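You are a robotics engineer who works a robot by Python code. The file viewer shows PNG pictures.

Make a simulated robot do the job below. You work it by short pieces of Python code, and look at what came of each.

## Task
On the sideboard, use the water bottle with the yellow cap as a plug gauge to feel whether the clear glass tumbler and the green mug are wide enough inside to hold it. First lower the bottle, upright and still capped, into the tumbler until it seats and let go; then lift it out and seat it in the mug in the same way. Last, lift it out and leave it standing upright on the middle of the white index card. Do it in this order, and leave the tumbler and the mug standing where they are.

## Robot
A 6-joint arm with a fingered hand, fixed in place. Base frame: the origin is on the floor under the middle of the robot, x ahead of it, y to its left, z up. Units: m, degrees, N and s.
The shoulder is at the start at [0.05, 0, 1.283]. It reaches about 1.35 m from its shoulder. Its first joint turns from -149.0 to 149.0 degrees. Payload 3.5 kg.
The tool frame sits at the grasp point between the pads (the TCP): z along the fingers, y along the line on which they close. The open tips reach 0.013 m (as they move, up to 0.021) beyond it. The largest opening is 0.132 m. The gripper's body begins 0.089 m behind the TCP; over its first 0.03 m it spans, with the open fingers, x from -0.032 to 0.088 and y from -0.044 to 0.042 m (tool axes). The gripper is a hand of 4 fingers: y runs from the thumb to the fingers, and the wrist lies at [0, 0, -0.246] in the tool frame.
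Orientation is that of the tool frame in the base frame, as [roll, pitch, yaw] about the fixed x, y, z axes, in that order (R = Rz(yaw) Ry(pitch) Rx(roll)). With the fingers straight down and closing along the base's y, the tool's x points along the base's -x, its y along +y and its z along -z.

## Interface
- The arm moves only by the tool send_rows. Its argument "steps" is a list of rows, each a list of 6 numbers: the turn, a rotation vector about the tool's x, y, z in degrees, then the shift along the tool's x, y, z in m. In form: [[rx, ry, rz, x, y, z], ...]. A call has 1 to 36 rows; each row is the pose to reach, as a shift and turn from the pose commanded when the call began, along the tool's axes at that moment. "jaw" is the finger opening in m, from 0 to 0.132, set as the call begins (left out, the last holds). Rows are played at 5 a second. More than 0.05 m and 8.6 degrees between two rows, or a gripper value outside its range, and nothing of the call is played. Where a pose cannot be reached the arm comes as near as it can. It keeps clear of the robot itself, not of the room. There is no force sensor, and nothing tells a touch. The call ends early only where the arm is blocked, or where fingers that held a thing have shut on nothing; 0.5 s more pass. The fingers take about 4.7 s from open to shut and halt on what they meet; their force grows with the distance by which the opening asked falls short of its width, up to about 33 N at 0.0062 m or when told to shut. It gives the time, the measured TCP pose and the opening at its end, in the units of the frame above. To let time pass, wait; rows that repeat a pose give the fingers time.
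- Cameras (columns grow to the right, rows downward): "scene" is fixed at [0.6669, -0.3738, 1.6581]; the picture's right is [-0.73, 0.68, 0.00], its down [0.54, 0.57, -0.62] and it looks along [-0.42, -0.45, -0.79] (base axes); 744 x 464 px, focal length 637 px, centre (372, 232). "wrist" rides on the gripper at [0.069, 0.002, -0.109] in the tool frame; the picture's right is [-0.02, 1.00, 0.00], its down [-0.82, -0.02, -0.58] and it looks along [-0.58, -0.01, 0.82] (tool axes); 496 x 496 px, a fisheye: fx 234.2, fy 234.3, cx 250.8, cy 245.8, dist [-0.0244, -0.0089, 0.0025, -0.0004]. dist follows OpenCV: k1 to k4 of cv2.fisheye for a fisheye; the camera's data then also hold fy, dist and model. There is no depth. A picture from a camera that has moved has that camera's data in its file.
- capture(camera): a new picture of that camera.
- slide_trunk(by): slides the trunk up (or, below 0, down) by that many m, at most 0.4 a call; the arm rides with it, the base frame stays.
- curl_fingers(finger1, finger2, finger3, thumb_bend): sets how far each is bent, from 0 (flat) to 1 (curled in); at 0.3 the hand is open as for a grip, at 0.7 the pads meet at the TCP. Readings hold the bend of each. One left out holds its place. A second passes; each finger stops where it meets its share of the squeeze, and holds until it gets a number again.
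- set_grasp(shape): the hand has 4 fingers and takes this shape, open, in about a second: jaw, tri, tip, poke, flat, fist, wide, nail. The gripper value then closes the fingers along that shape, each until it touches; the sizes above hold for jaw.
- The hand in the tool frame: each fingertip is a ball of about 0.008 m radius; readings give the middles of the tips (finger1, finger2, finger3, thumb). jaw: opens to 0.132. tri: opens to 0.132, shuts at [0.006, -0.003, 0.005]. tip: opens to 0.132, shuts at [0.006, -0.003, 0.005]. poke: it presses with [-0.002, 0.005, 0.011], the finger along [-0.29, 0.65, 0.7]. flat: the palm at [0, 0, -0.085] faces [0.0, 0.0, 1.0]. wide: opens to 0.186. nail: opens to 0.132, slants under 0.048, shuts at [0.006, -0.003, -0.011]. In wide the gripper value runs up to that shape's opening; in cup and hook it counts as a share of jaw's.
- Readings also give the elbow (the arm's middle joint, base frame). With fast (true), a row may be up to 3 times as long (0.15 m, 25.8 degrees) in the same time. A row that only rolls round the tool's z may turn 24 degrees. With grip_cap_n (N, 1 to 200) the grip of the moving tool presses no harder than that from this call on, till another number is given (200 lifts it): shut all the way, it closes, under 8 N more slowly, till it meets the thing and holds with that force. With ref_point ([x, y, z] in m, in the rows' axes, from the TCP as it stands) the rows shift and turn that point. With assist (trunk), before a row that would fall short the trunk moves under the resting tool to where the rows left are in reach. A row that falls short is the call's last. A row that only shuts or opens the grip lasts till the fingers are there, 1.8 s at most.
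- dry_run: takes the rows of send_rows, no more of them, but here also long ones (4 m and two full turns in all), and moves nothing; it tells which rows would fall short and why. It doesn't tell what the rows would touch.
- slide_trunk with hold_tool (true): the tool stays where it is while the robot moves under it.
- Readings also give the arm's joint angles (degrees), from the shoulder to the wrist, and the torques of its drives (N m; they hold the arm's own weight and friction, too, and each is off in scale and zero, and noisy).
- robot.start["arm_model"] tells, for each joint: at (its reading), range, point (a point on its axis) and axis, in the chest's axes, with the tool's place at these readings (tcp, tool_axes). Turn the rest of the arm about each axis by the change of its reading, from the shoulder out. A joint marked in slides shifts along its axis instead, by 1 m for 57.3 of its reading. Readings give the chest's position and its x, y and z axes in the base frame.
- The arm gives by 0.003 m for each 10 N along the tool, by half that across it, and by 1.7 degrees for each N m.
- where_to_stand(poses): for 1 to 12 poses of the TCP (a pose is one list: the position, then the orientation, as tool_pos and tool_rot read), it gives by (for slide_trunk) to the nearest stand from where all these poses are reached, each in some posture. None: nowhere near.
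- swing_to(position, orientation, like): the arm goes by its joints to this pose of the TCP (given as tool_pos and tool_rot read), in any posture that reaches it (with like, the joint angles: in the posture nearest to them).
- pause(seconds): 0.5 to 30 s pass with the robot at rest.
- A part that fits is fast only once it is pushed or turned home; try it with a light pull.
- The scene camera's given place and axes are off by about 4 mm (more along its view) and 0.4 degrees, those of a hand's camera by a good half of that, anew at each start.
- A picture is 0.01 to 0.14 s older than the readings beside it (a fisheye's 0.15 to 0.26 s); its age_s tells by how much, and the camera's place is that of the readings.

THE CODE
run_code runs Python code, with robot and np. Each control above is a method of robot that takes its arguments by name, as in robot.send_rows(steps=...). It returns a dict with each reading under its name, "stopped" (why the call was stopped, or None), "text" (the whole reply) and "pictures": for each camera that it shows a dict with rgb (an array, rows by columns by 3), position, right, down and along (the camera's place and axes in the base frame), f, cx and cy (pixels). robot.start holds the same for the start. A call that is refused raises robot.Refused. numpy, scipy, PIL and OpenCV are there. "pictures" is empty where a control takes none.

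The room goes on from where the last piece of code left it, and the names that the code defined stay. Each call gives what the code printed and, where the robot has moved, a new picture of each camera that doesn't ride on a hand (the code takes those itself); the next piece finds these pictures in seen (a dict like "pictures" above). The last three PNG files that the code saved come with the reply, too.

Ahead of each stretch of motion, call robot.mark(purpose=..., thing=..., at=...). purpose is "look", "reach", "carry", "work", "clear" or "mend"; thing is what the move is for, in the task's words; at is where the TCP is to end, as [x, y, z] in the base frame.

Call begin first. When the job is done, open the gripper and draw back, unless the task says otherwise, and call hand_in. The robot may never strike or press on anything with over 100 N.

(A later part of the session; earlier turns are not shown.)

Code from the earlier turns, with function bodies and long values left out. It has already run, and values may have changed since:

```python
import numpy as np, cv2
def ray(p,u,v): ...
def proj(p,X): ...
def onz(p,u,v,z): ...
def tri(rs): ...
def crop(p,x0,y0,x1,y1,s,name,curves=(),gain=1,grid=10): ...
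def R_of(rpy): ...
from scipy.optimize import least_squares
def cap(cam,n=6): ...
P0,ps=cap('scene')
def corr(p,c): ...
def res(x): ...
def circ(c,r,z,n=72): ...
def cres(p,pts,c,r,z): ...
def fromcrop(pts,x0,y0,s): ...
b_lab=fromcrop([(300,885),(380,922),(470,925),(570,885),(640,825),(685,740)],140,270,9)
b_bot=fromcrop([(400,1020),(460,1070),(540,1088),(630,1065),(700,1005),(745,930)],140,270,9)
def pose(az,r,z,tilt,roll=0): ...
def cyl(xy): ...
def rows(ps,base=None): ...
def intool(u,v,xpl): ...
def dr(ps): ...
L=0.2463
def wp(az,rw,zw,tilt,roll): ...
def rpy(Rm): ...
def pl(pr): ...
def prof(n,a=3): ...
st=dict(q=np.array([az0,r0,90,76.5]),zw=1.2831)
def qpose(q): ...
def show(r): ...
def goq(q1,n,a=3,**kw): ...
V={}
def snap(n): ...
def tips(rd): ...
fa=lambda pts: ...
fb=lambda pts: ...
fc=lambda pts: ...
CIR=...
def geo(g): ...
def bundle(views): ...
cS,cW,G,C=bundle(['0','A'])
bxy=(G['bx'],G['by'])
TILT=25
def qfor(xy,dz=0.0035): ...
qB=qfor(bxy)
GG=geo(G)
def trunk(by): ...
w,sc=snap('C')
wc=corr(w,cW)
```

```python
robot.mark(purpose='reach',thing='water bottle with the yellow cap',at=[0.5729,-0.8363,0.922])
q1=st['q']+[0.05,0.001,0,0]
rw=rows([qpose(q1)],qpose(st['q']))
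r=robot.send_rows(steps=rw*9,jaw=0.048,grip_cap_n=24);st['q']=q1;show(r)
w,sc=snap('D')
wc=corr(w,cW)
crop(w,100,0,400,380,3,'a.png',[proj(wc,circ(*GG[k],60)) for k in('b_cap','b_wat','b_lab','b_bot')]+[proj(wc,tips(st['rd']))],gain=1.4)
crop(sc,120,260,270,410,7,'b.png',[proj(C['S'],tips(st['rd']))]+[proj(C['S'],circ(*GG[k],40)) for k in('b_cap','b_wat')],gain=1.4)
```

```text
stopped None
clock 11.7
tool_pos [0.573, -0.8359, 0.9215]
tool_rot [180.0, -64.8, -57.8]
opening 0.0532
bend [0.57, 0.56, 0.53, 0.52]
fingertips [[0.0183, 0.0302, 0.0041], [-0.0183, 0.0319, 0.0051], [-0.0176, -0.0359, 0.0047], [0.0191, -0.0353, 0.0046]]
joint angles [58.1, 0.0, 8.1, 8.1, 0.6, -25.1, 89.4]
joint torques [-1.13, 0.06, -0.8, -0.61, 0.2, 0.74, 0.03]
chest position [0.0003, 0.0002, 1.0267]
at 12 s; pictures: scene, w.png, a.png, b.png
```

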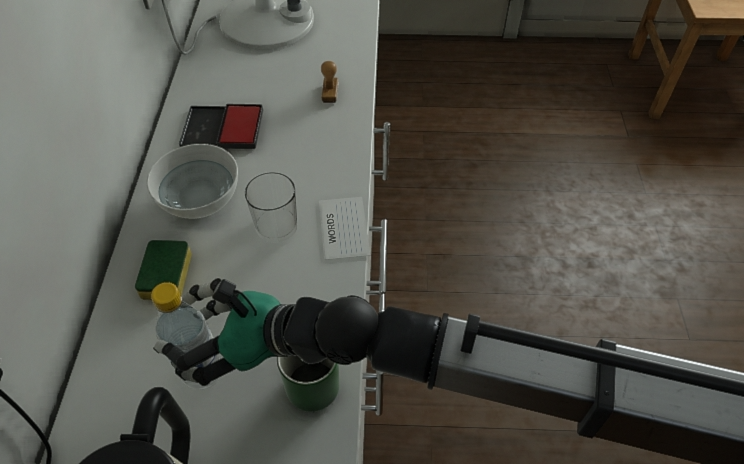

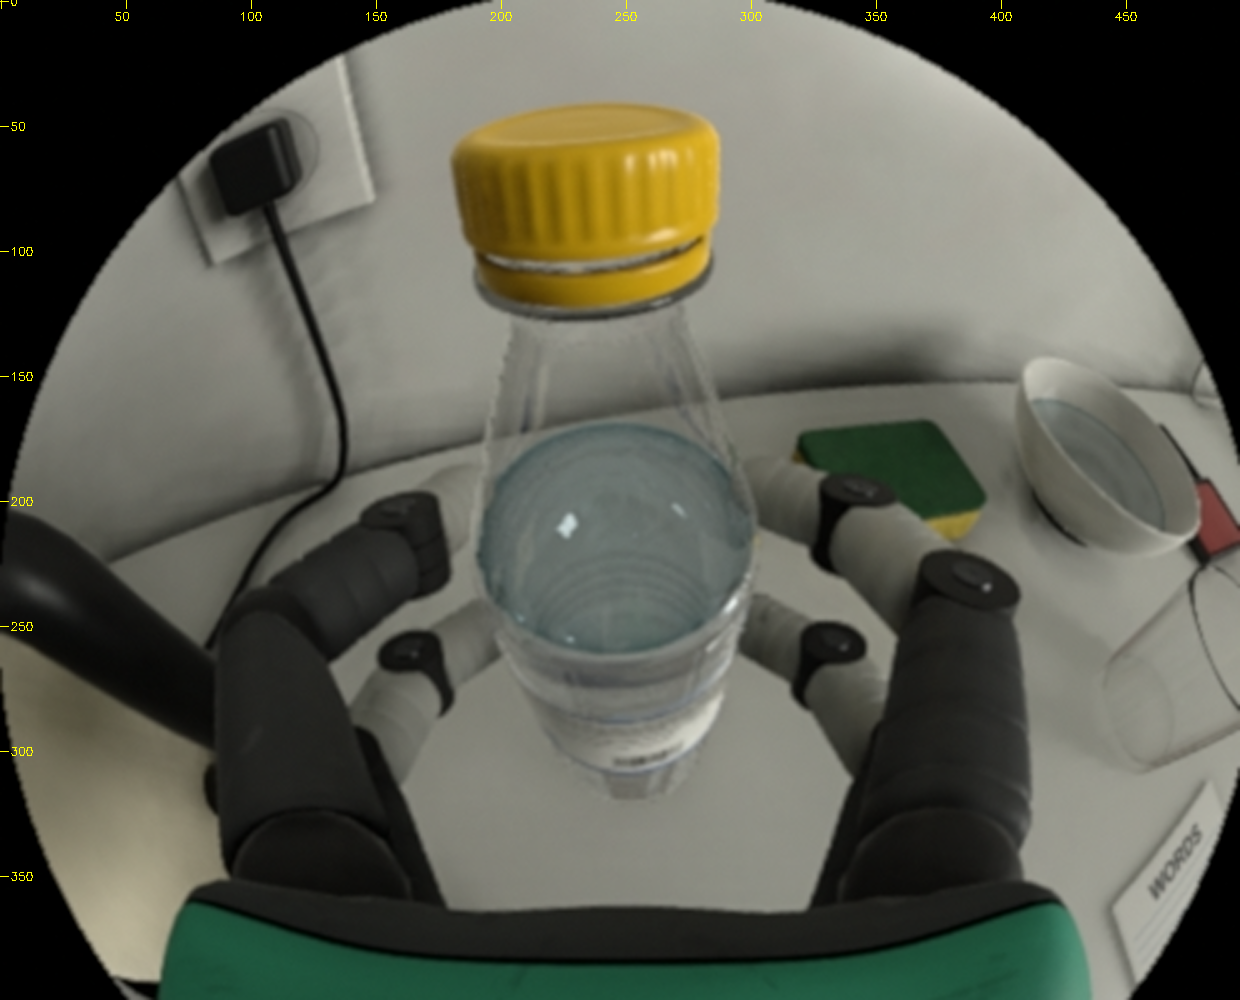

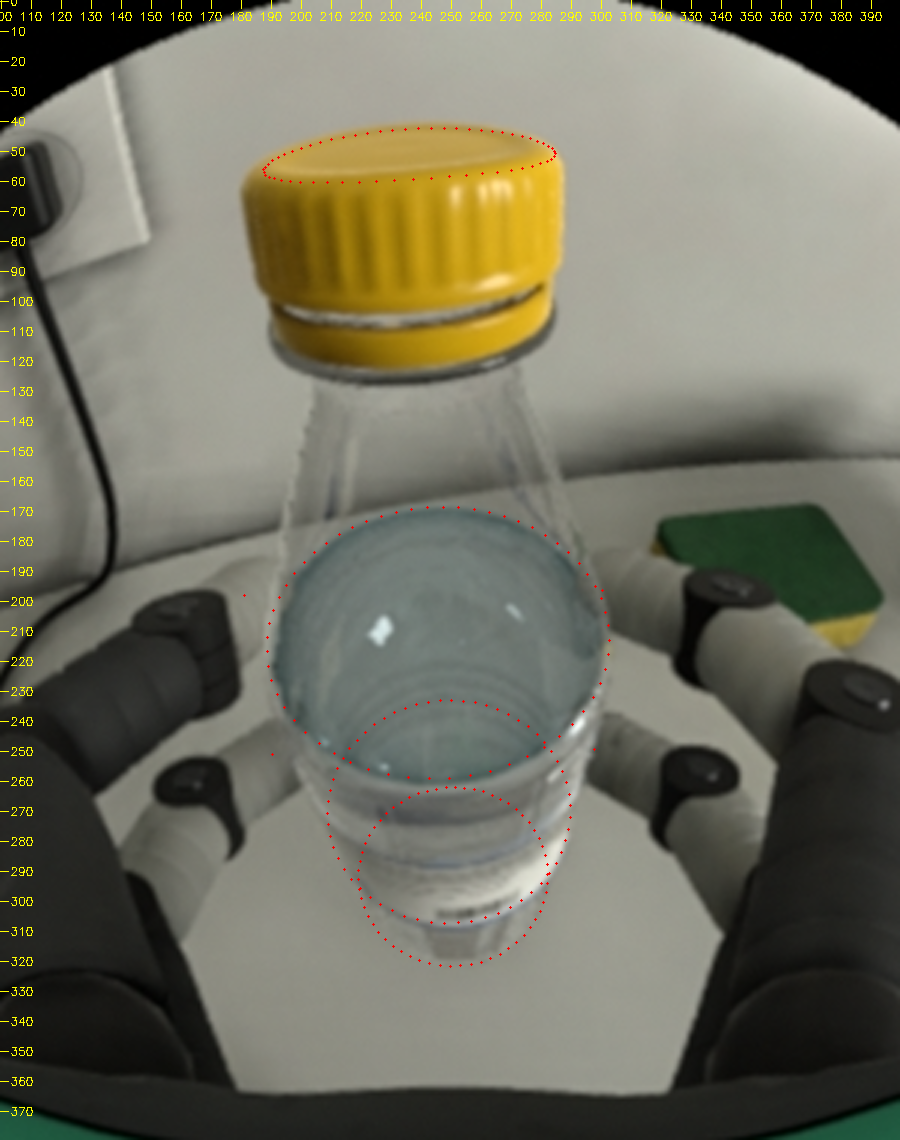

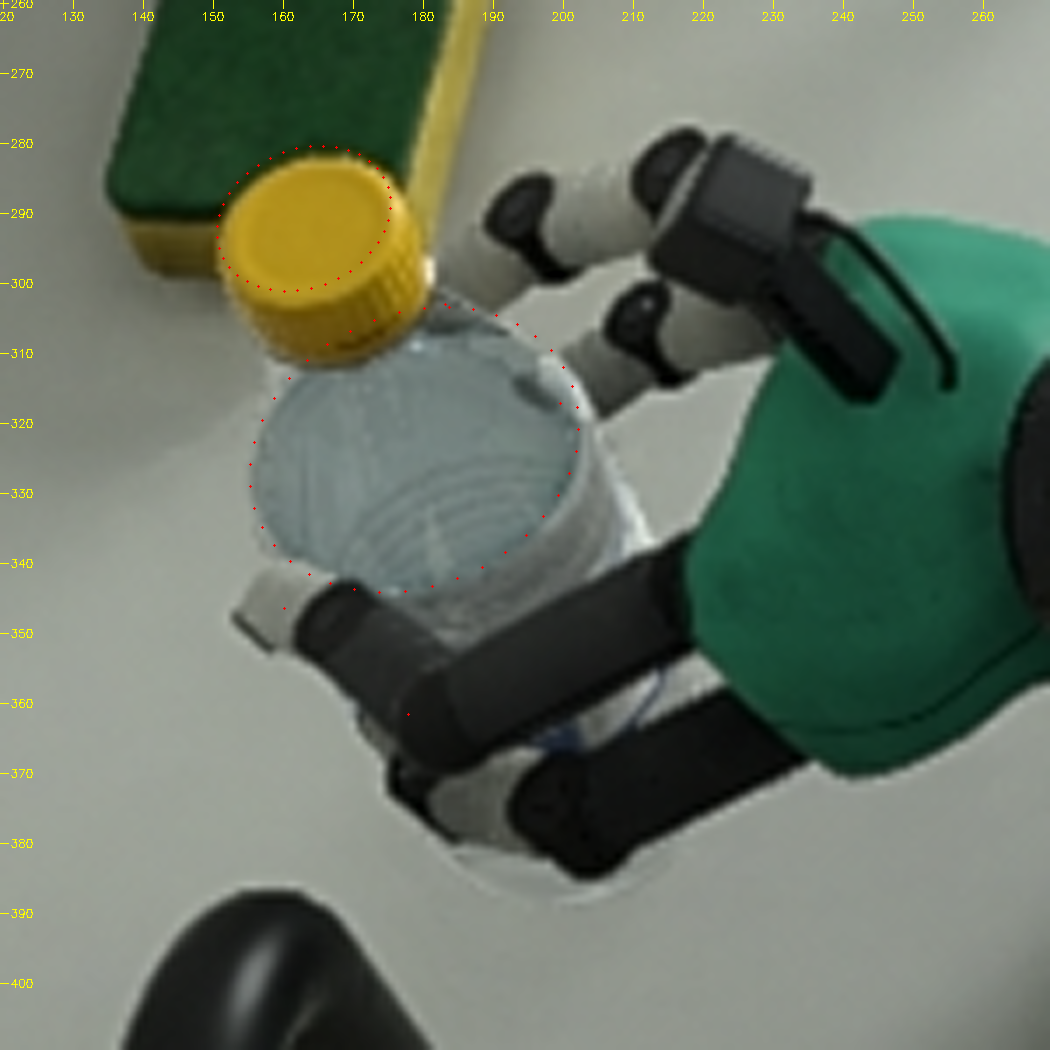

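```python
txy=(G['tx'],G['ty']);mxy=(G['mx'],G['my'])
robot.mark(purpose='carry',thing='water bottle into the clear glass tumbler',at=[float(v) for v in np.r_[qpose(qfor(txy))[0][:2],0.931]])
r=trunk(0.115)
w,sc=snap('E')
wc=corr(w,cW)
def up(k,dz): c,r_,z=GG[k];return circ(c,r_,z+dz,60)
crop(w,100,0,400,380,3,'a.png',[proj(wc,up(k,.115)) for k in('b_cap','b_wat','b_lab','b_bot')],gain=1.4)
crop(sc,90,220,240,370,7,'b.png',[proj(C['S'],tips(st['rd']))]+[proj(C['S'],up(k,.115)) for k in('b_cap','b_wat','b_bot')],gain=1.4)
```

```text
stopped None
clock 13.5
tool_pos [0.5729, -0.8363, 1.0368]
tool_rot [180.0, -64.8, -57.9]
opening 0.0509
bend [0.58, 0.55, 0.53, 0.54]
fingertips [[0.0182, 0.0276, 0.0036], [-0.0183, 0.0319, 0.0051], [-0.0185, -0.0366, 0.0047], [0.0186, -0.0333, 0.0036]]
joint angles [58.0, 0.0, 8.1, 8.1, 0.5, -25.2, 89.4]
joint torques [0.16, 0.06, -0.43, -0.28, 0.03, 1.8, 0.02]
chest position [0.0003, 0.0001, 1.1416]
at 14 s; pictures: scene, w.png, a.png, b.png
```

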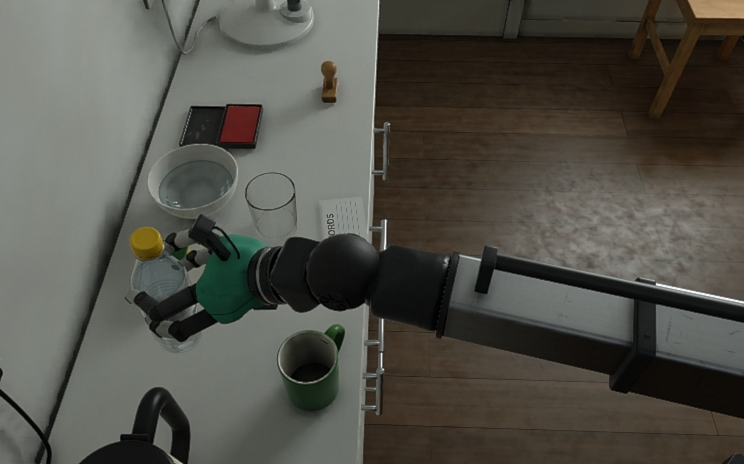

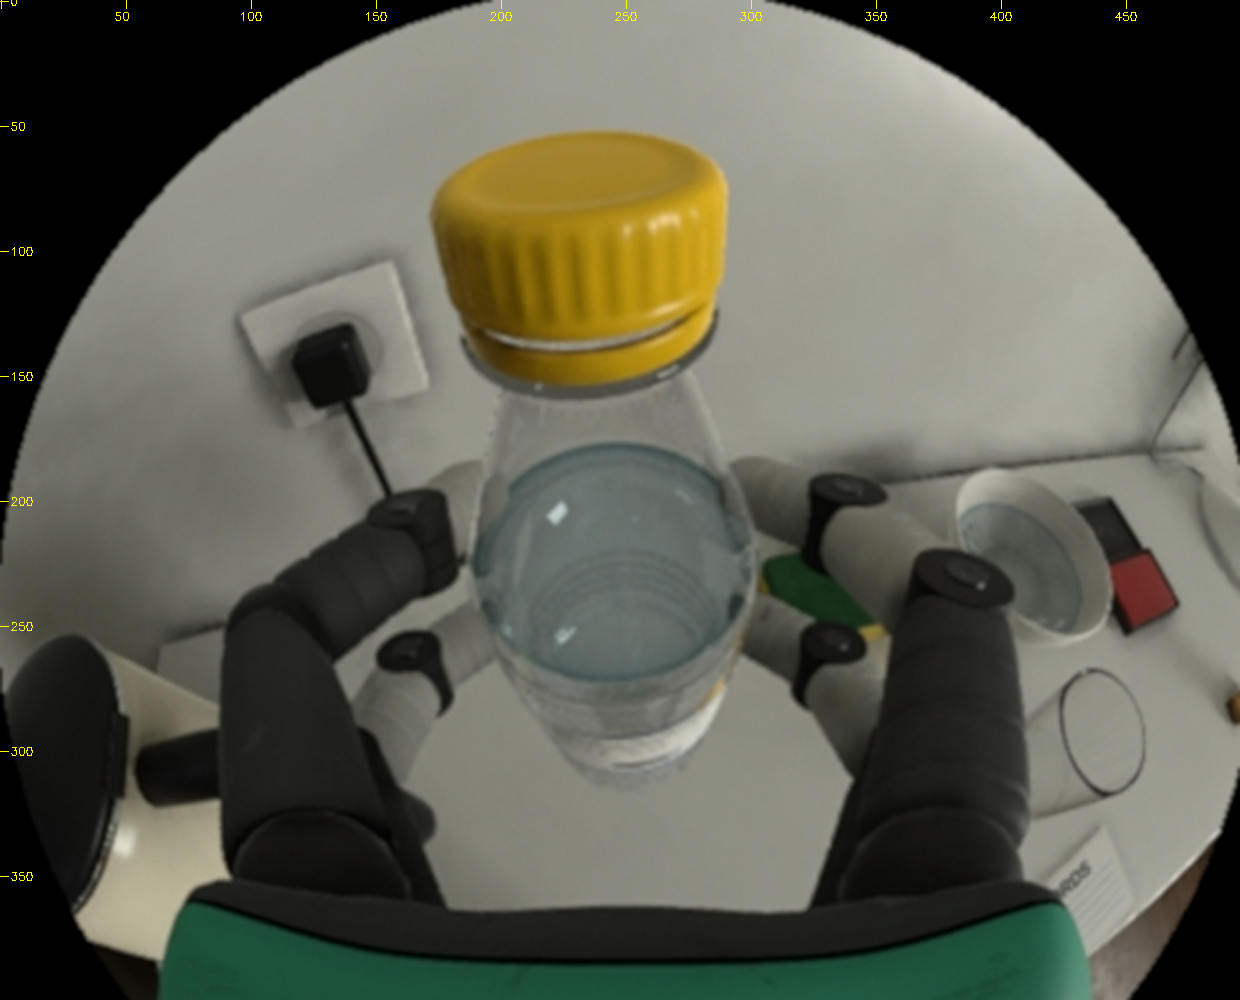

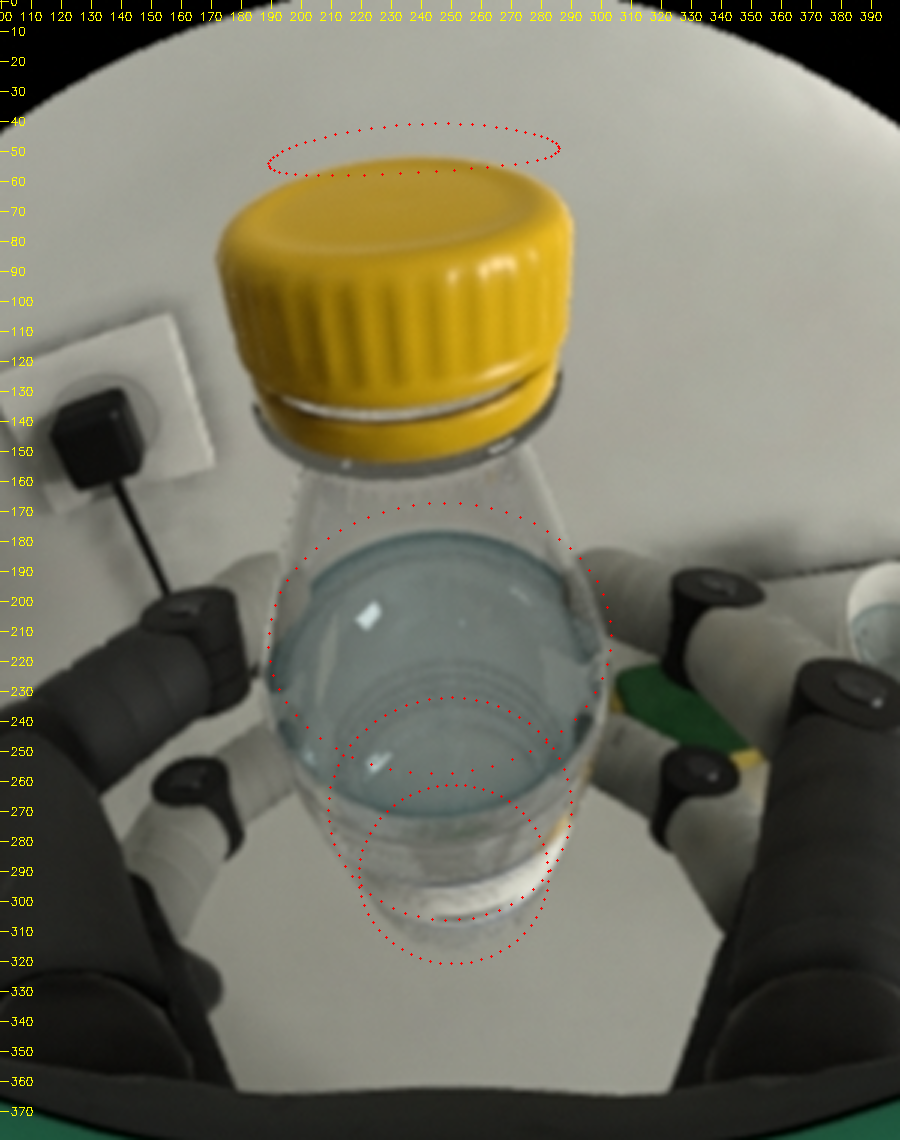

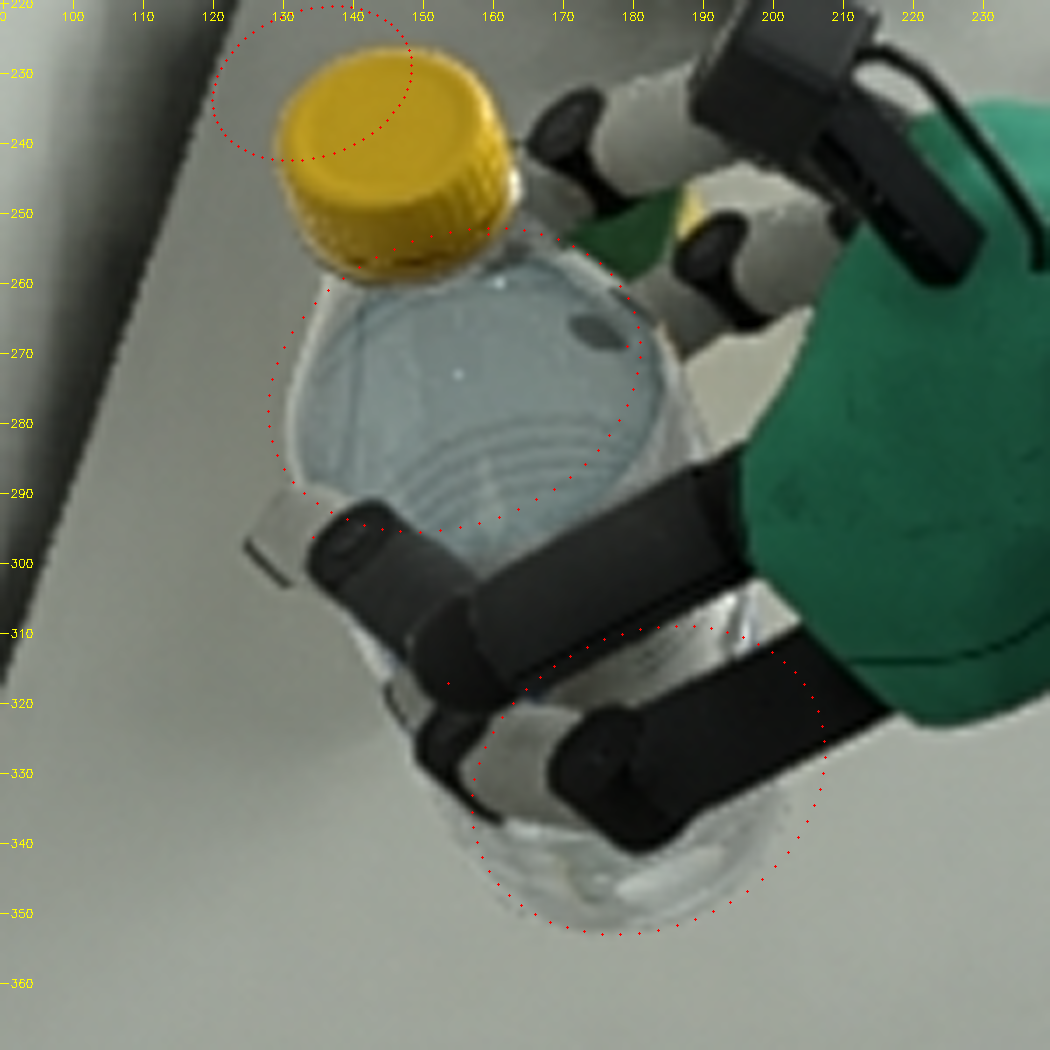

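```python
from scipy.spatial import ConvexHull
from scipy import ndimage as ndi
def capedge(p,uv):
    im=cv2.resize(p['rgb'].astype(np.float32),None,fx=4,fy=4,interpolation=cv2.INTER_CUBIC)
    y=(im[...,0]-im[...,2]);m=(y>40)&(y/(im[...,0]+1)>0.42)
    m=ndi.binary_closing(m,iterations=12 if p.get('model') else 2)
    lab,n=ndi.label(m);l=lab[int(uv[1]*4),int(uv[0]*4)];assert l>0
    c=cv2.findContours((lab==l).astype(np.uint8),cv2.RETR_EXTERNAL,cv2.CHAIN_APPROX_NONE)[0][0][:,0]
    c=(c+.5)/4-.5;return c[np.linspace(0,len(c)-1,50).astype(int)]
def frame(ax):
    ax=ax/np.linalg.norm(ax);e=np.cross(ax,[1,0,0]);e/=np.linalg.norm(e);return e,np.cross(ax,e),ax
def ring(top,ax,r_,h,n=90):
    e,f,ax=frame(np.array(ax,float));t=np.linspace(0,2*np.pi,n,endpoint=False)[:,None];return top+h*ax+r_*(np.cos(t)*e+np.sin(t)*f)
def hullres(p,pts,top,ax,profl):
    U=proj(p,np.vstack([ring(top,ax,a,b) for a,b in profl]));H=ConvexHull(U).equations
    return (np.asarray(pts)@H[:,:2].T+H[:,2]).max(1)
def capprof(rc,hc): return [(rc-.002,0),(rc-.0007,-.0006),(rc,-.002),(rc,-.013),(rc-.0002,-hc)]
for v in'BCDE':C[v]=corr(V[v]['w'],cW)
eS=capedge(V['C']['s'],(164,291));eS=eS[~((eS[:,0]>175)&(eS[:,1]<298))&(eS[:,0]>149)&(eS[:,1]>279)&~((eS[:,0]<153)&(eS[:,1]>289))]
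obs=[('A',capedge(V['A']['w'],(93,145))),('B',capedge(V['B']['w'],(250,300))),('C',capedge(V['C']['w'],(240,70)))]
f=least_squares(lambda x:np.concatenate([hullres(C[c],e,x[:3]/1000,[0,0,1],capprof(*x[3:]/1000))*(0.5 if c=='C' else 1) for c,e in obs]),[574.6,-839,1015.7,15.5,19],loss='soft_l1')
print(f.x.round(2),f.fun.reshape(3,-1).std(1));CP=capprof(*f.x[3:]/1000);top0=f.x[:3]/1000
for v,uv in(('C',(240,70)),('D',(240,70)),('E',(235,90))):
    e=capedge(V[v]['w'],uv)
    f=least_squares(lambda x:hullres(C[v],e,x[:3]/1000,[x[3]/57.3,x[4]/57.3,1],CP),[574.6,-839,1015.7+(112 if v=='E' else 0),0,0],loss='soft_l1');print(v,f.x.round(2),f.fun.std())
crop(V['C']['w'],190,240,310,330,9,'a.png',gain='auto')
crop(V['E']['w'],190,240,310,330,9,'b.png',gain='auto')
crop(V['E']['s'],135,300,215,365,13,'c.png',gain='auto')
```

```text
[ 575.   -839.57 1015.17   15.65   19.48] [0.48057269 0.93664333 0.46177511]
C [ 5.74620e+02 -8.39830e+02  1.01529e+03 -2.40000e-01 -6.00000e-01] 0.48692153938356614
D [ 5.74670e+02 -8.38200e+02  1.01619e+03 -7.80000e-01  8.10000e-01] 0.8223706456905335
code16:6: RuntimeWarning: divide by zero encountered in divide
  y=(im[...,0]-im[...,2]);m=(y>40)&(y/(im[...,0]+1)>0.42)
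E [ 569.35 -827.97 1127.27   -3.17    5.68] 0.6065315100310268
at 14 s; pictures: a.png, b.png, c.png
```

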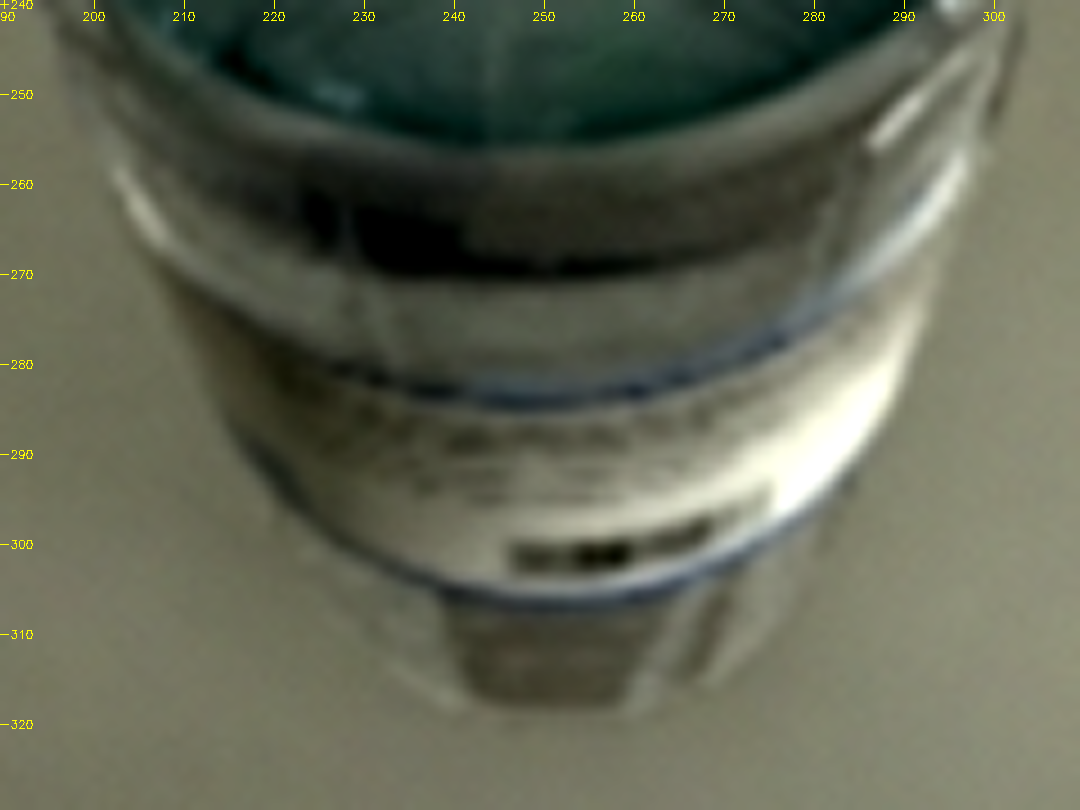

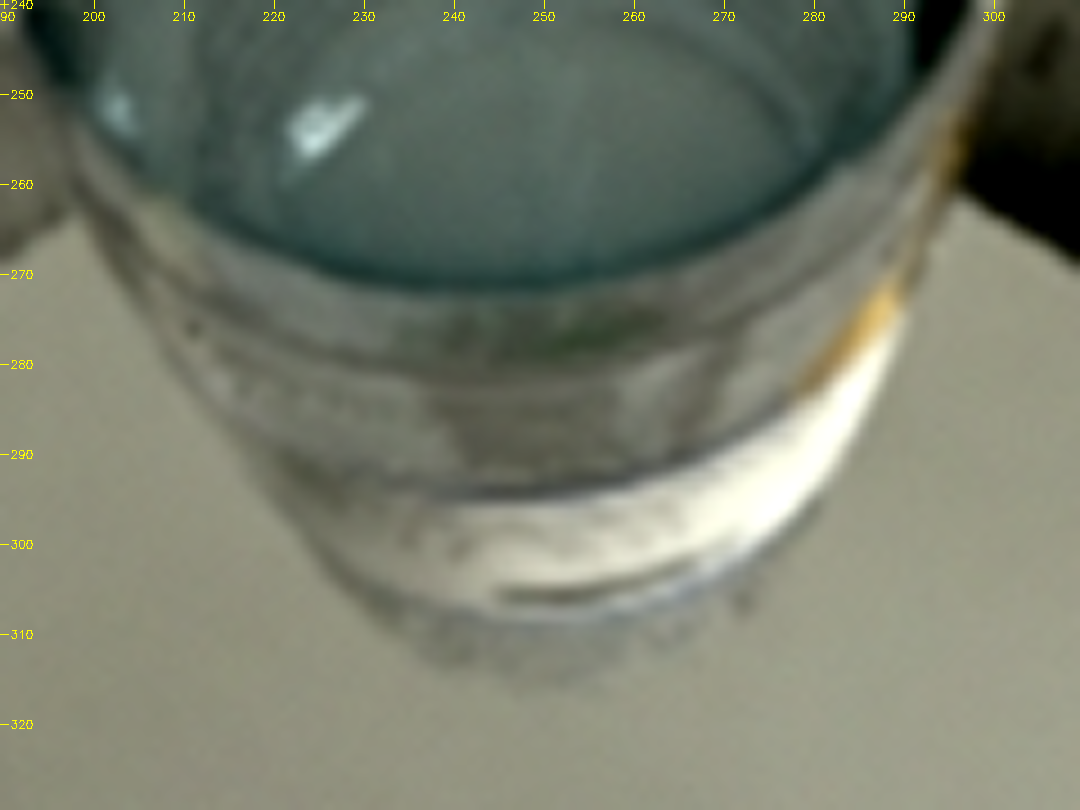

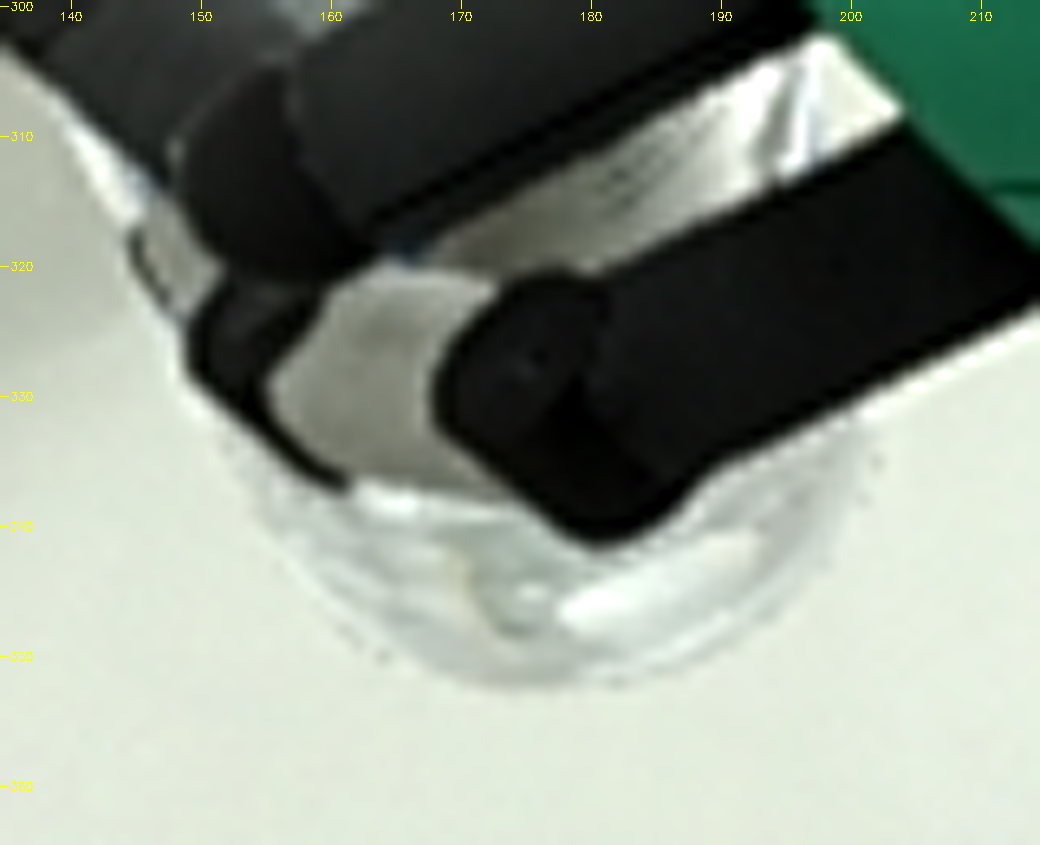

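```python
import warnings;warnings.filterwarnings('ignore')
f9=lambda pts:fromcrop(pts,190,240,9)
labC=f9([(250,445),(300,505),(360,555),(440,590),(560,607),(650,593),(740,558),(810,515)])
labE=f9([(345,582),(440,617),(540,625),(640,610),(720,578),(800,515)])
botC=f9([(390,665),(450,705),(550,714),(640,713),(720,680),(790,610)])
Z=[0,0,1]
f=least_squares(lambda x:np.r_[hullres(C['C'],labC,top0,Z,[x/1000]),hullres(C['S'],b_lab,top0,Z,[x/1000])-.3],[32,-154]);print(f.x,f.fun.round(1));LAB=[f.x/1000]
f=least_squares(lambda x:np.r_[hullres(C['S'],b_bot,top0,Z,[x/1000]),(x[0]-31.5)/1],[31,-212]);print(f.x,f.fun.round(1));BOT=[f.x/1000]
print(hullres(C['C'],botC,top0,Z,BOT))
HB=top0[2]-G['ZT'];print('HB',HB)
def fitb(v,uv,lab=None,bot=None,capS=None):
    C[v]=corr(V[v]['w'],cW);e=capedge(V[v]['w'],uv);rd=V[v]['rd'];p=np.array(rd['tool_pos']);Rt=R_of(rd['tool_rot'])
    def res(x):
        t=x[:3]/1000;ax=[x[3]/57.3,x[4]/57.3,1]
        r=[hullres(C[v],e,t,ax,CP)*0.5]
        if lab is not None:r.append(hullres(C[v],lab,t,ax,LAB)*2)
        if bot is not None:r.append(hullres(C['S'],bot,t,ax,BOT)*1.5)
        return np.concatenate(r)
    f=least_squares(res,np.r_[p*1000+[0,0,92],0,0],loss='soft_l1')
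    t=f.x[:3]/1000;ax=np.array([f.x[3]/57.3,f.x[4]/57.3,1]);ax/=np.linalg.norm(ax);b=t-HB*ax
    a=np.radians(cyl(p)[0]);u=np.array([np.cos(a),np.sin(a),0]);l=np.array([-u[1],u[0],0])
    print(v,'top',t.round(4),'foot',b.round(4),'lean out/left',np.degrees([ax@u,ax@l]).round(2),'| tool: top',(Rt.T@(t-p)).round(4),'foot',(Rt.T@(b-p)).round(4),'res',f.fun[:50].std().round(2),f.fun[50:].round(1))
    return Rt.T@(b-p),Rt.T@ax
botE=fromcrop([(262,535),(320,610),(385,660),(470,685),(560,690),(680,670),(770,615),(835,545),(875,465)],135,300,13)
fitb('C',(240,70),labC,b_bot)
fitb('E',(235,90));fitb('E',(235,90),labE);fitb('E',(235,90),None,botE);bt,at=fitb('E',(235,90),labE,botE)
```

```text
[  34.10894734 -151.38754606] [-1.7 -0.9  0.2  0.8  1.2  0.9  0.7  0.9 -0.8 -0.8 -0.6 -0.7 -0.6 -0.4]
[  30.62387089 -216.17709469] [-1.3 -0.7  0.1  0.4  0.   0.4 -0.9]
[0.88550235 1.47528482 0.1330539  1.25411734 1.6374375  1.38813186]
HB 0.21846974520483342
C top [ 0.5748 -0.8398  1.0152] foot [ 0.5737 -0.8394  0.7968] lean out/left [0.24 0.18] | tool: top [ 0.0872 -0.0009 -0.0351] foot [-0.1112  0.0002  0.0564] res 0.25 [-2.7 -1.4  0.4  0.9  1.1  0.2 -0.6 -0.5 -0.5  0.1  0.8  0.8 -0.3 -0.2]
E top [ 0.5694 -0.828   1.1272] foot [ 0.5814 -0.8505  0.9103] lean out/left [-6.67  0.45] | tool: top [ 0.078  -0.0014 -0.0466] foot [-0.1075  0.0003  0.0688] res 0.3 []
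E top [ 0.5693 -0.828   1.1275] foot [ 0.5784 -0.8435  0.9098] lean out/left [-4.72  0.14] | tool: top [ 0.0783 -0.0014 -0.0467] foot [-0.1111 -0.0008  0.0623] res 0.36 [-0.2  0.1 -0.1  0.2  0.4 -0.4]
E top [ 0.5693 -0.828   1.1275] foot [ 0.578  -0.8452  0.9099] lean out/left [-5.05  0.47] | tool: top [ 0.0782 -0.0014 -0.0467] foot [-0.1105  0.0004  0.0634] res 0.34 [ 1.2 -0.1 -0.1 -0.6 -0.6  0.5  0.4  0.3  0.2]
E top [ 0.5692 -0.8278  1.1276] foot [ 0.5779 -0.8443  0.9099] lean out/left [-4.87  0.37] | tool: top [ 0.0783 -0.0014 -0.047 ] foot [-0.1108  0.      0.0625] res 0.35 [ 0.9  1.   0.4  0.3  0.2 -1.   1.7  0.1 -0.2 -1.  -1.2 -0.3 -0.5 -0.6
 -0.7]
at 14 s; pictures: none, as the robot has not moved
```

```python
def solveq(xy,bt,at,tilt=None):
    def res(q):
        p,Rm=qpose(q);b=p+Rm@bt;ax=Rm@at;a=np.radians(q[0]);u=np.array([np.cos(a),np.sin(a),0]);l=np.array([-u[1],u[0],0])
        return np.r_[(b[:2]-xy)*1000,57*(ax@l),57*(ax@u) if tilt is None else q[2]-tilt]
    q=least_squares(res,st['q'],x_scale=[1,.01,1,1]).x;p,Rm=qpose(q);print('q',q.round(4),'foot',(p+Rm@bt).round(4));return q
q=solveq(np.array(txy),bt,at,26.5)
robot.mark(purpose='carry',thing='water bottle into the clear glass tumbler',at=[float(v) for v in qpose(q)[0]])
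r=goq(q,12,4)
w,sc=snap('F')
btF,atF=fitb('F',(235,100))
def model(v,bt,at):
    rd=V[v]['rd'];p=np.array(rd['tool_pos']);Rt=R_of(rd['tool_rot']);ax=Rt@at;t=p+Rt@bt+HB*ax
    return [ring(t,ax,*LAB[0],40),ring(t,ax,*BOT[0],40),ring(t,ax,*CP[2],24)]
crop(w,190,240,310,330,9,'a.png',[proj(C['F'],circ(*GG['t_rim'],40))],gain='auto')
crop(sc,225,140,315,250,10,'b.png',[proj(C['S'],model('F',bt,at)[1])],gain='auto')
```

```text
q [-74.0145   0.7891  26.5      0.4323] foot [ 0.3306 -0.9766  0.9037]
aim [ 0.328  -0.9705  1.0307] [-179.13  -63.5   -74.98]
stopped None
clock 16.4
tool_pos [0.3247, -0.9712, 1.0315]
tool_rot [-179.2, -63.3, -74.9]
opening 0.0509
bend [0.58, 0.55, 0.53, 0.54]
fingertips [[0.0182, 0.0276, 0.0036], [-0.0183, 0.0319, 0.0051], [-0.0185, -0.0366, 0.0047], [0.0186, -0.0333, 0.0036]]
joint angles [74.3, 0.0, 8.8, 8.8, 0.8, -26.6, 89.5]
joint torques [-0.34, 0.06, -0.05, 0.2, -0.08, 1.71, 0.05]
chest position [0.0002, 0.0002, 1.1416]
F top [ 0.3241 -0.9654  1.1213] foot [ 0.3268 -0.9811  0.9034] lean out/left [-4.17  0.44] | tool: top [ 0.0776 -0.0016 -0.0455] foot [-0.1099  0.0014  0.0666] res 0.33 []
at 16 s; pictures: scene, w.png, a.png, b.png
```

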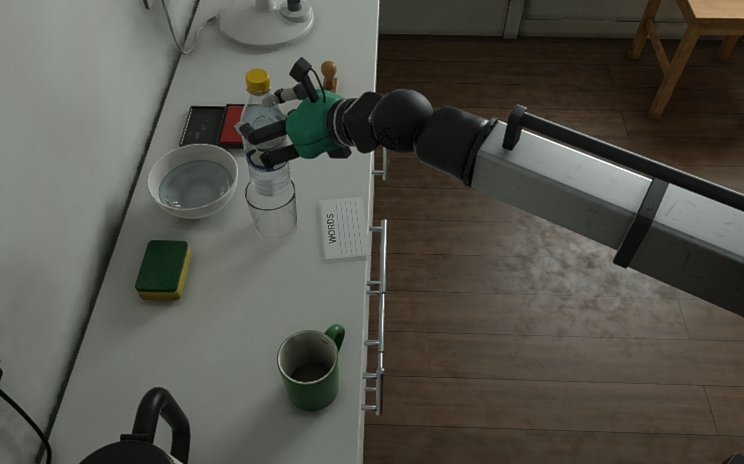

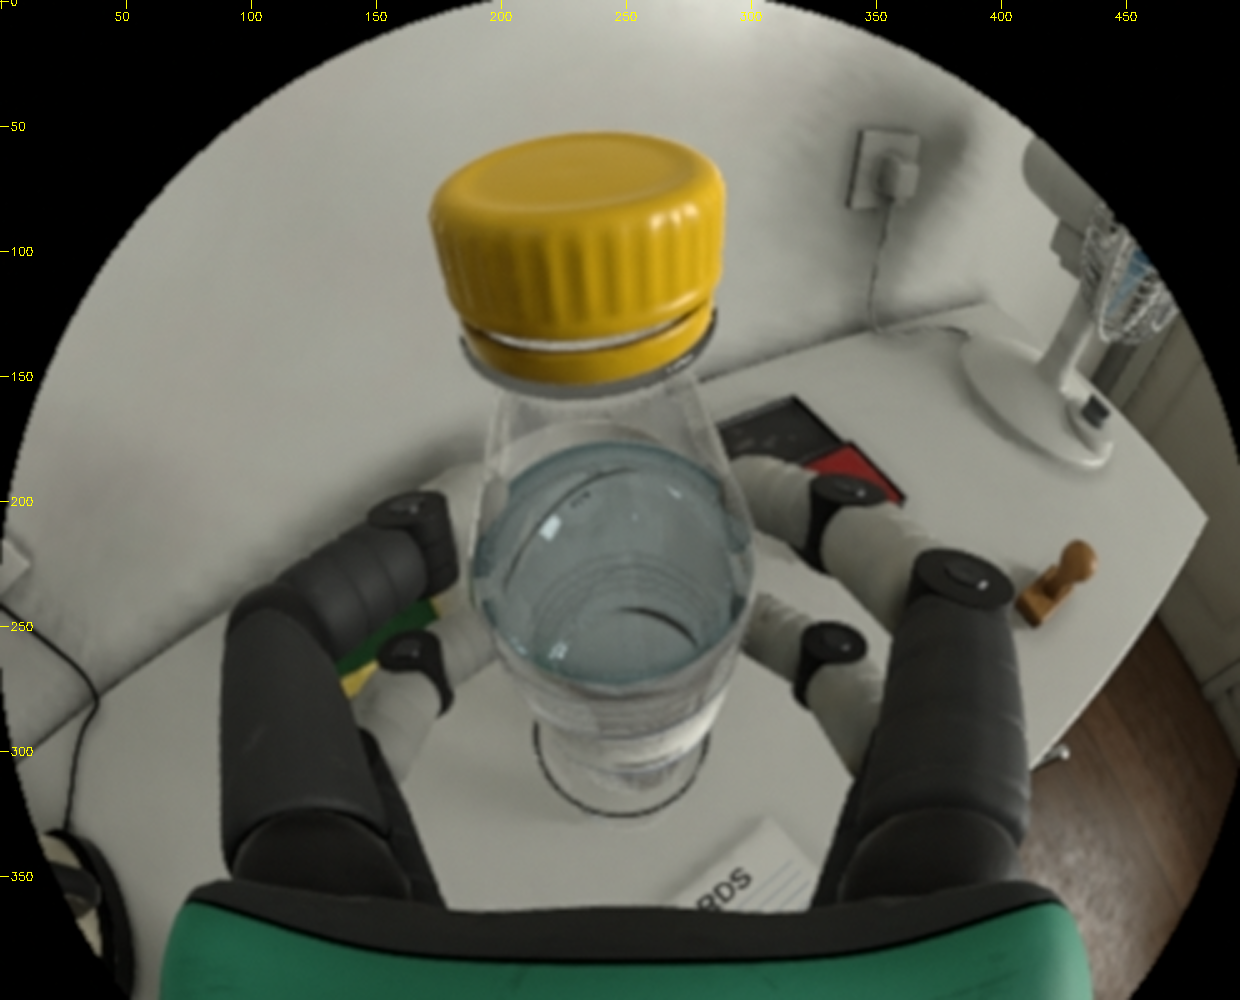

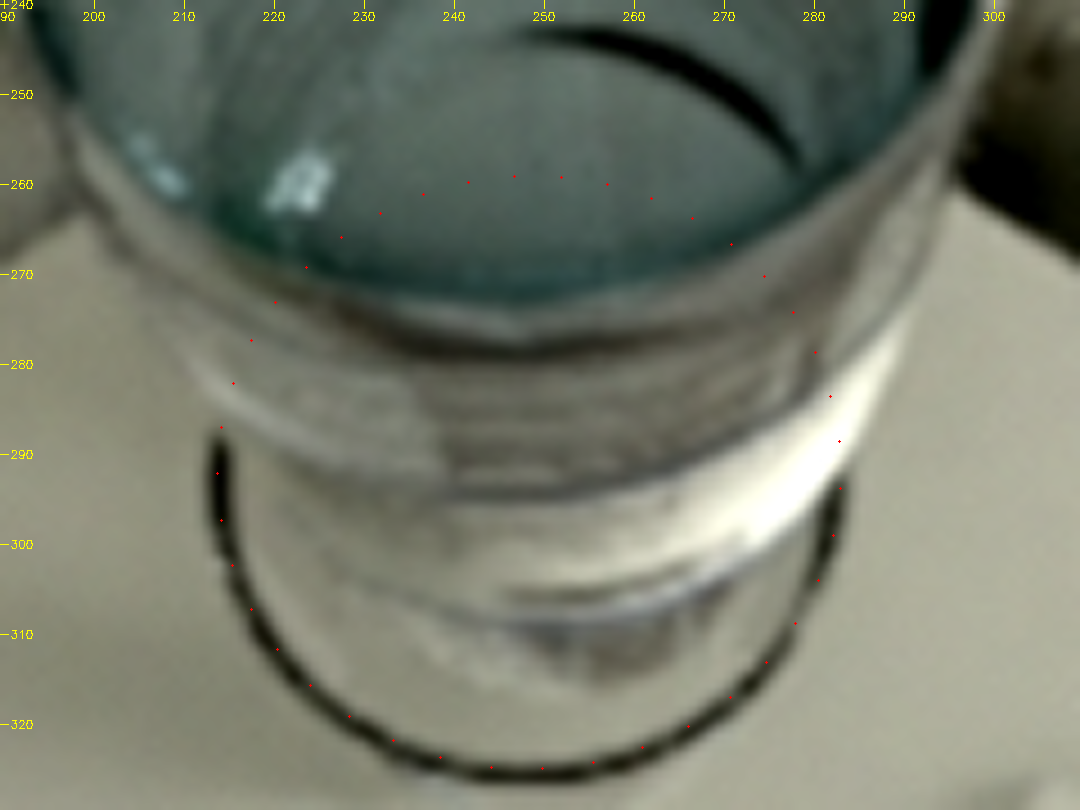

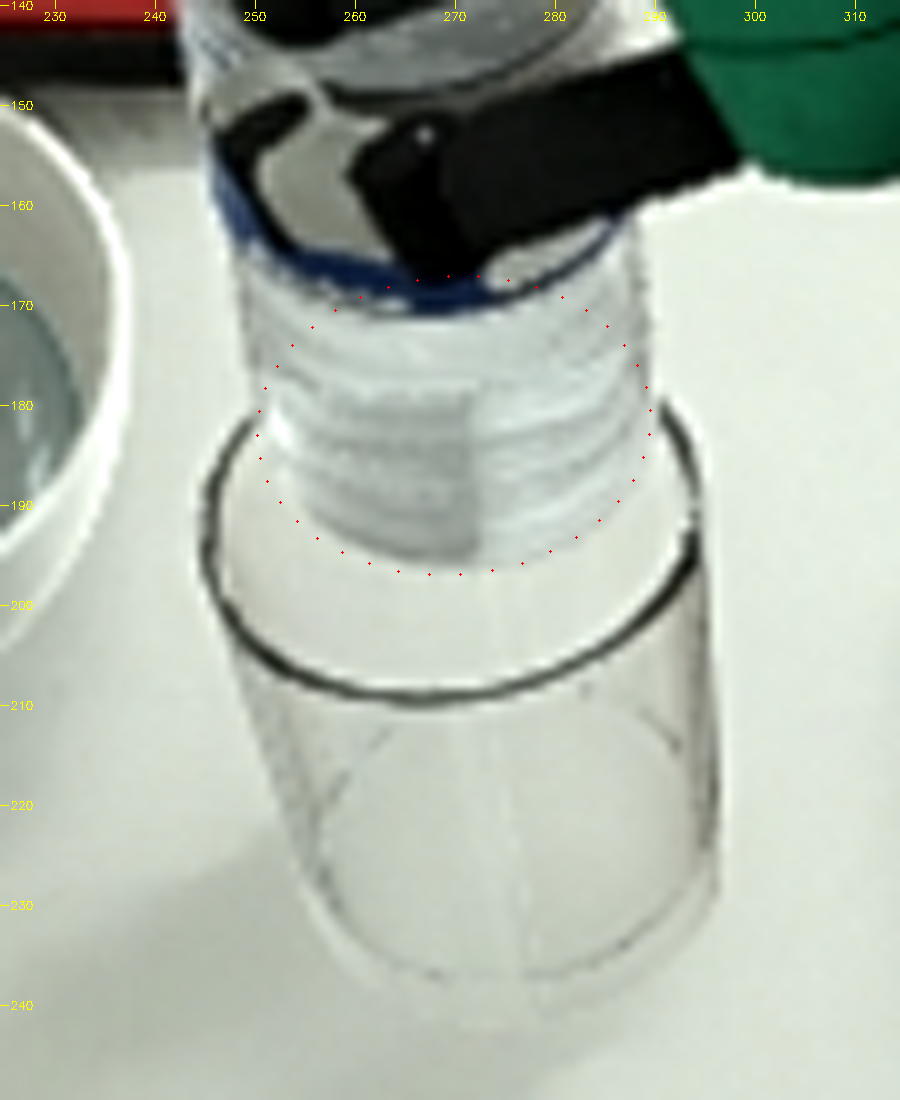

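```python
labF=f9([(345,578),(440,612),(540,626),(640,611),(720,578),(800,515)])
botF=fromcrop([(305,518),(360,548),(430,564),(490,563),(560,540),(615,500),(645,440)],225,140,10)
bt,at=fitb('F',(235,100),labF,botF)
rimF=f9([(219,480),(232,560),(275,655),(350,725),(440,766),(540,775),(640,752),(730,703),(795,620),(835,510)])
CIR['t_rim'].append(('F',rimF))
f=least_squares(lambda x:cres(C['F'],rimF,x/1000,G['tr'],G['tz']),[330,-976]);print(f.x,f.fun.round(1))
for v in 'ABCDEF':
    rd=V[v]['rd'];print(v,(R_of(rd['tool_rot']).T@(V[v]['w']['position']-rd['tool_pos'])).round(4))
labS=fromcrop([(255,255),(300,288),(360,309),(440,316),(520,297),(580,264),(620,220)],225,140,10)
rd=V['F']['rd'];Rt=R_of(rd['tool_rot']);print(hullres(C['S'],labS,rd['tool_pos']+Rt@(bt+HB*at),Rt@at,LAB))
crop(sc,230,60,310,210,7,'b.png',[proj(C['S'],m) for m in model('F',bt,at)],gain='auto')
```

```text
F top [ 0.324  -0.9651  1.1216] foot [ 0.3262 -0.9774  0.9034] lean out/left [-3.25  0.32] | tool: top [ 0.0777 -0.0016 -0.0458] foot [-0.1115  0.001   0.0632] res 0.35 [ 1.1  0.5  0.9  0.4 -0.3 -1.9 -0.9 -1.5 -1.5 -1.2 -1.1 -0.7 -0.8]
[ 330.61015308 -975.86747903] [-0.4 -0.6  0.1  0.2  0.3  0.1 -0.2  0.1 -0.5 -0.3]
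A [ 0.0698  0.0018 -0.1096]
B [ 0.0697  0.0024 -0.1084]
C [ 0.0681 -0.0002 -0.1092]
D [ 0.0693  0.0032 -0.109 ]
E [ 0.0682  0.0025 -0.1094]
F [ 0.0678  0.0026 -0.1085]
[-1.30379193 -0.74843023 -0.38301406  0.08831572  0.08919575  0.06275805
 -0.25397897]
at 16 s; pictures: b.png
```

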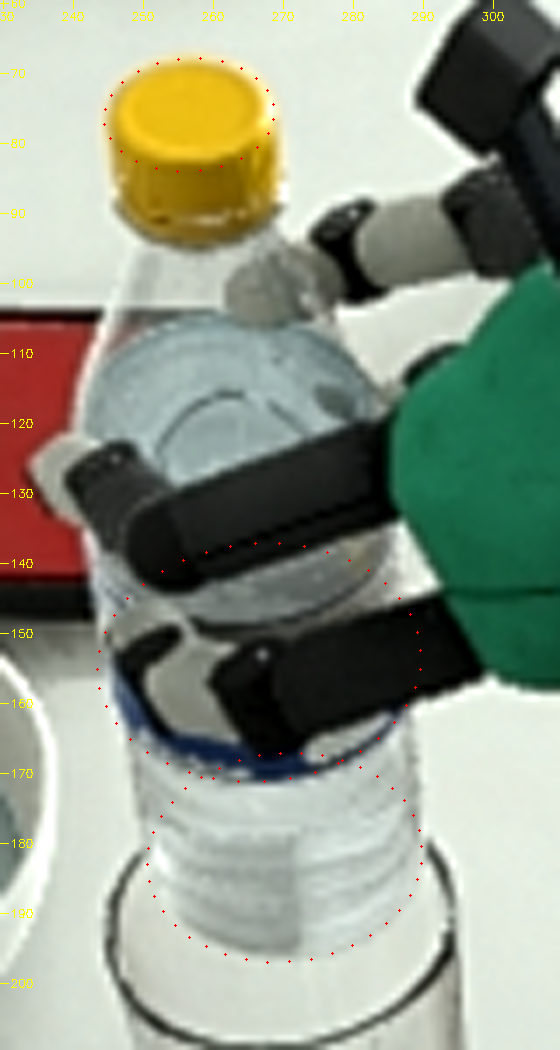

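```python
def relq(dxy,dtilt,droll,bt):
    q0=st['q'];p,Rm=qpose(q0);tgt=(p+Rm@bt)[:2]+dxy
    def res(x):
        p,Rm=qpose([x[0],x[1],q0[2]+dtilt,q0[3]+droll]);return ((p+Rm@bt)[:2]-tgt)*1000
    x=least_squares(res,q0[:2],x_scale=[1,.01]).x;q=np.array([x[0],x[1],q0[2]+dtilt,q0[3]+droll])
    p2,R2=qpose(q);print('q',q.round(4),'dfoot',((p2+R2@bt)-(p+Rm@bt)).round(4));return q
q=relq(np.array([0.0036,0.0012]),3.2,0.2,bt)
robot.mark(purpose='carry',thing='water bottle into the clear glass tumbler',at=[float(v) for v in qpose(q)[0]])
r=goq(q,4,2)
w,sc=snap('G')
fitb('G',(235,100),labF)
crop(w,190,250,310,340,9,'a.png',[proj(C['G'],circ(*GG['t_rim'],40))],gain='auto')
crop(sc,225,140,315,250,10,'b.png',[proj(C['S'],model('G',bt,at)[1])],gain='auto')
```

```text
q [-73.8227   0.8026  29.7      0.6323] dfoot [ 0.0036  0.0012 -0.0123]
aim [ 0.3332 -0.9763  1.0186] [-178.89  -60.29  -75.1 ]
stopped None
clock 17.7
tool_pos [0.3316, -0.9755, 1.0192]
tool_rot [-178.4, -60.2, -75.4]
opening 0.0509
bend [0.58, 0.55, 0.53, 0.54]
fingertips [[0.0182, 0.0276, 0.0036], [-0.018, 0.033, 0.0047], [-0.0185, -0.0366, 0.0047], [0.0186, -0.0333, 0.0036]]
joint angles [74.0, 0.0, 9.2, 9.2, 0.4, -29.6, 90.4]
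joint torques [-0.21, 0.06, -0.11, -0.17, 0.01, 1.61, 0.01]
chest position [0.0006, -0.0002, 1.1406]
G top [ 0.3326 -0.9753  1.1096] foot [ 0.3341 -0.9749  0.8911] lean out/left [ 0.   -0.41] | tool: top [ 0.0785 -0.0022 -0.0448] foot [-0.1111 -0.0008  0.0637] res 0.3 [-0.2 -0.4  0.5  0.5  0.3 -0.8]
at 18 s; pictures: scene, w.png, a.png, b.png
```

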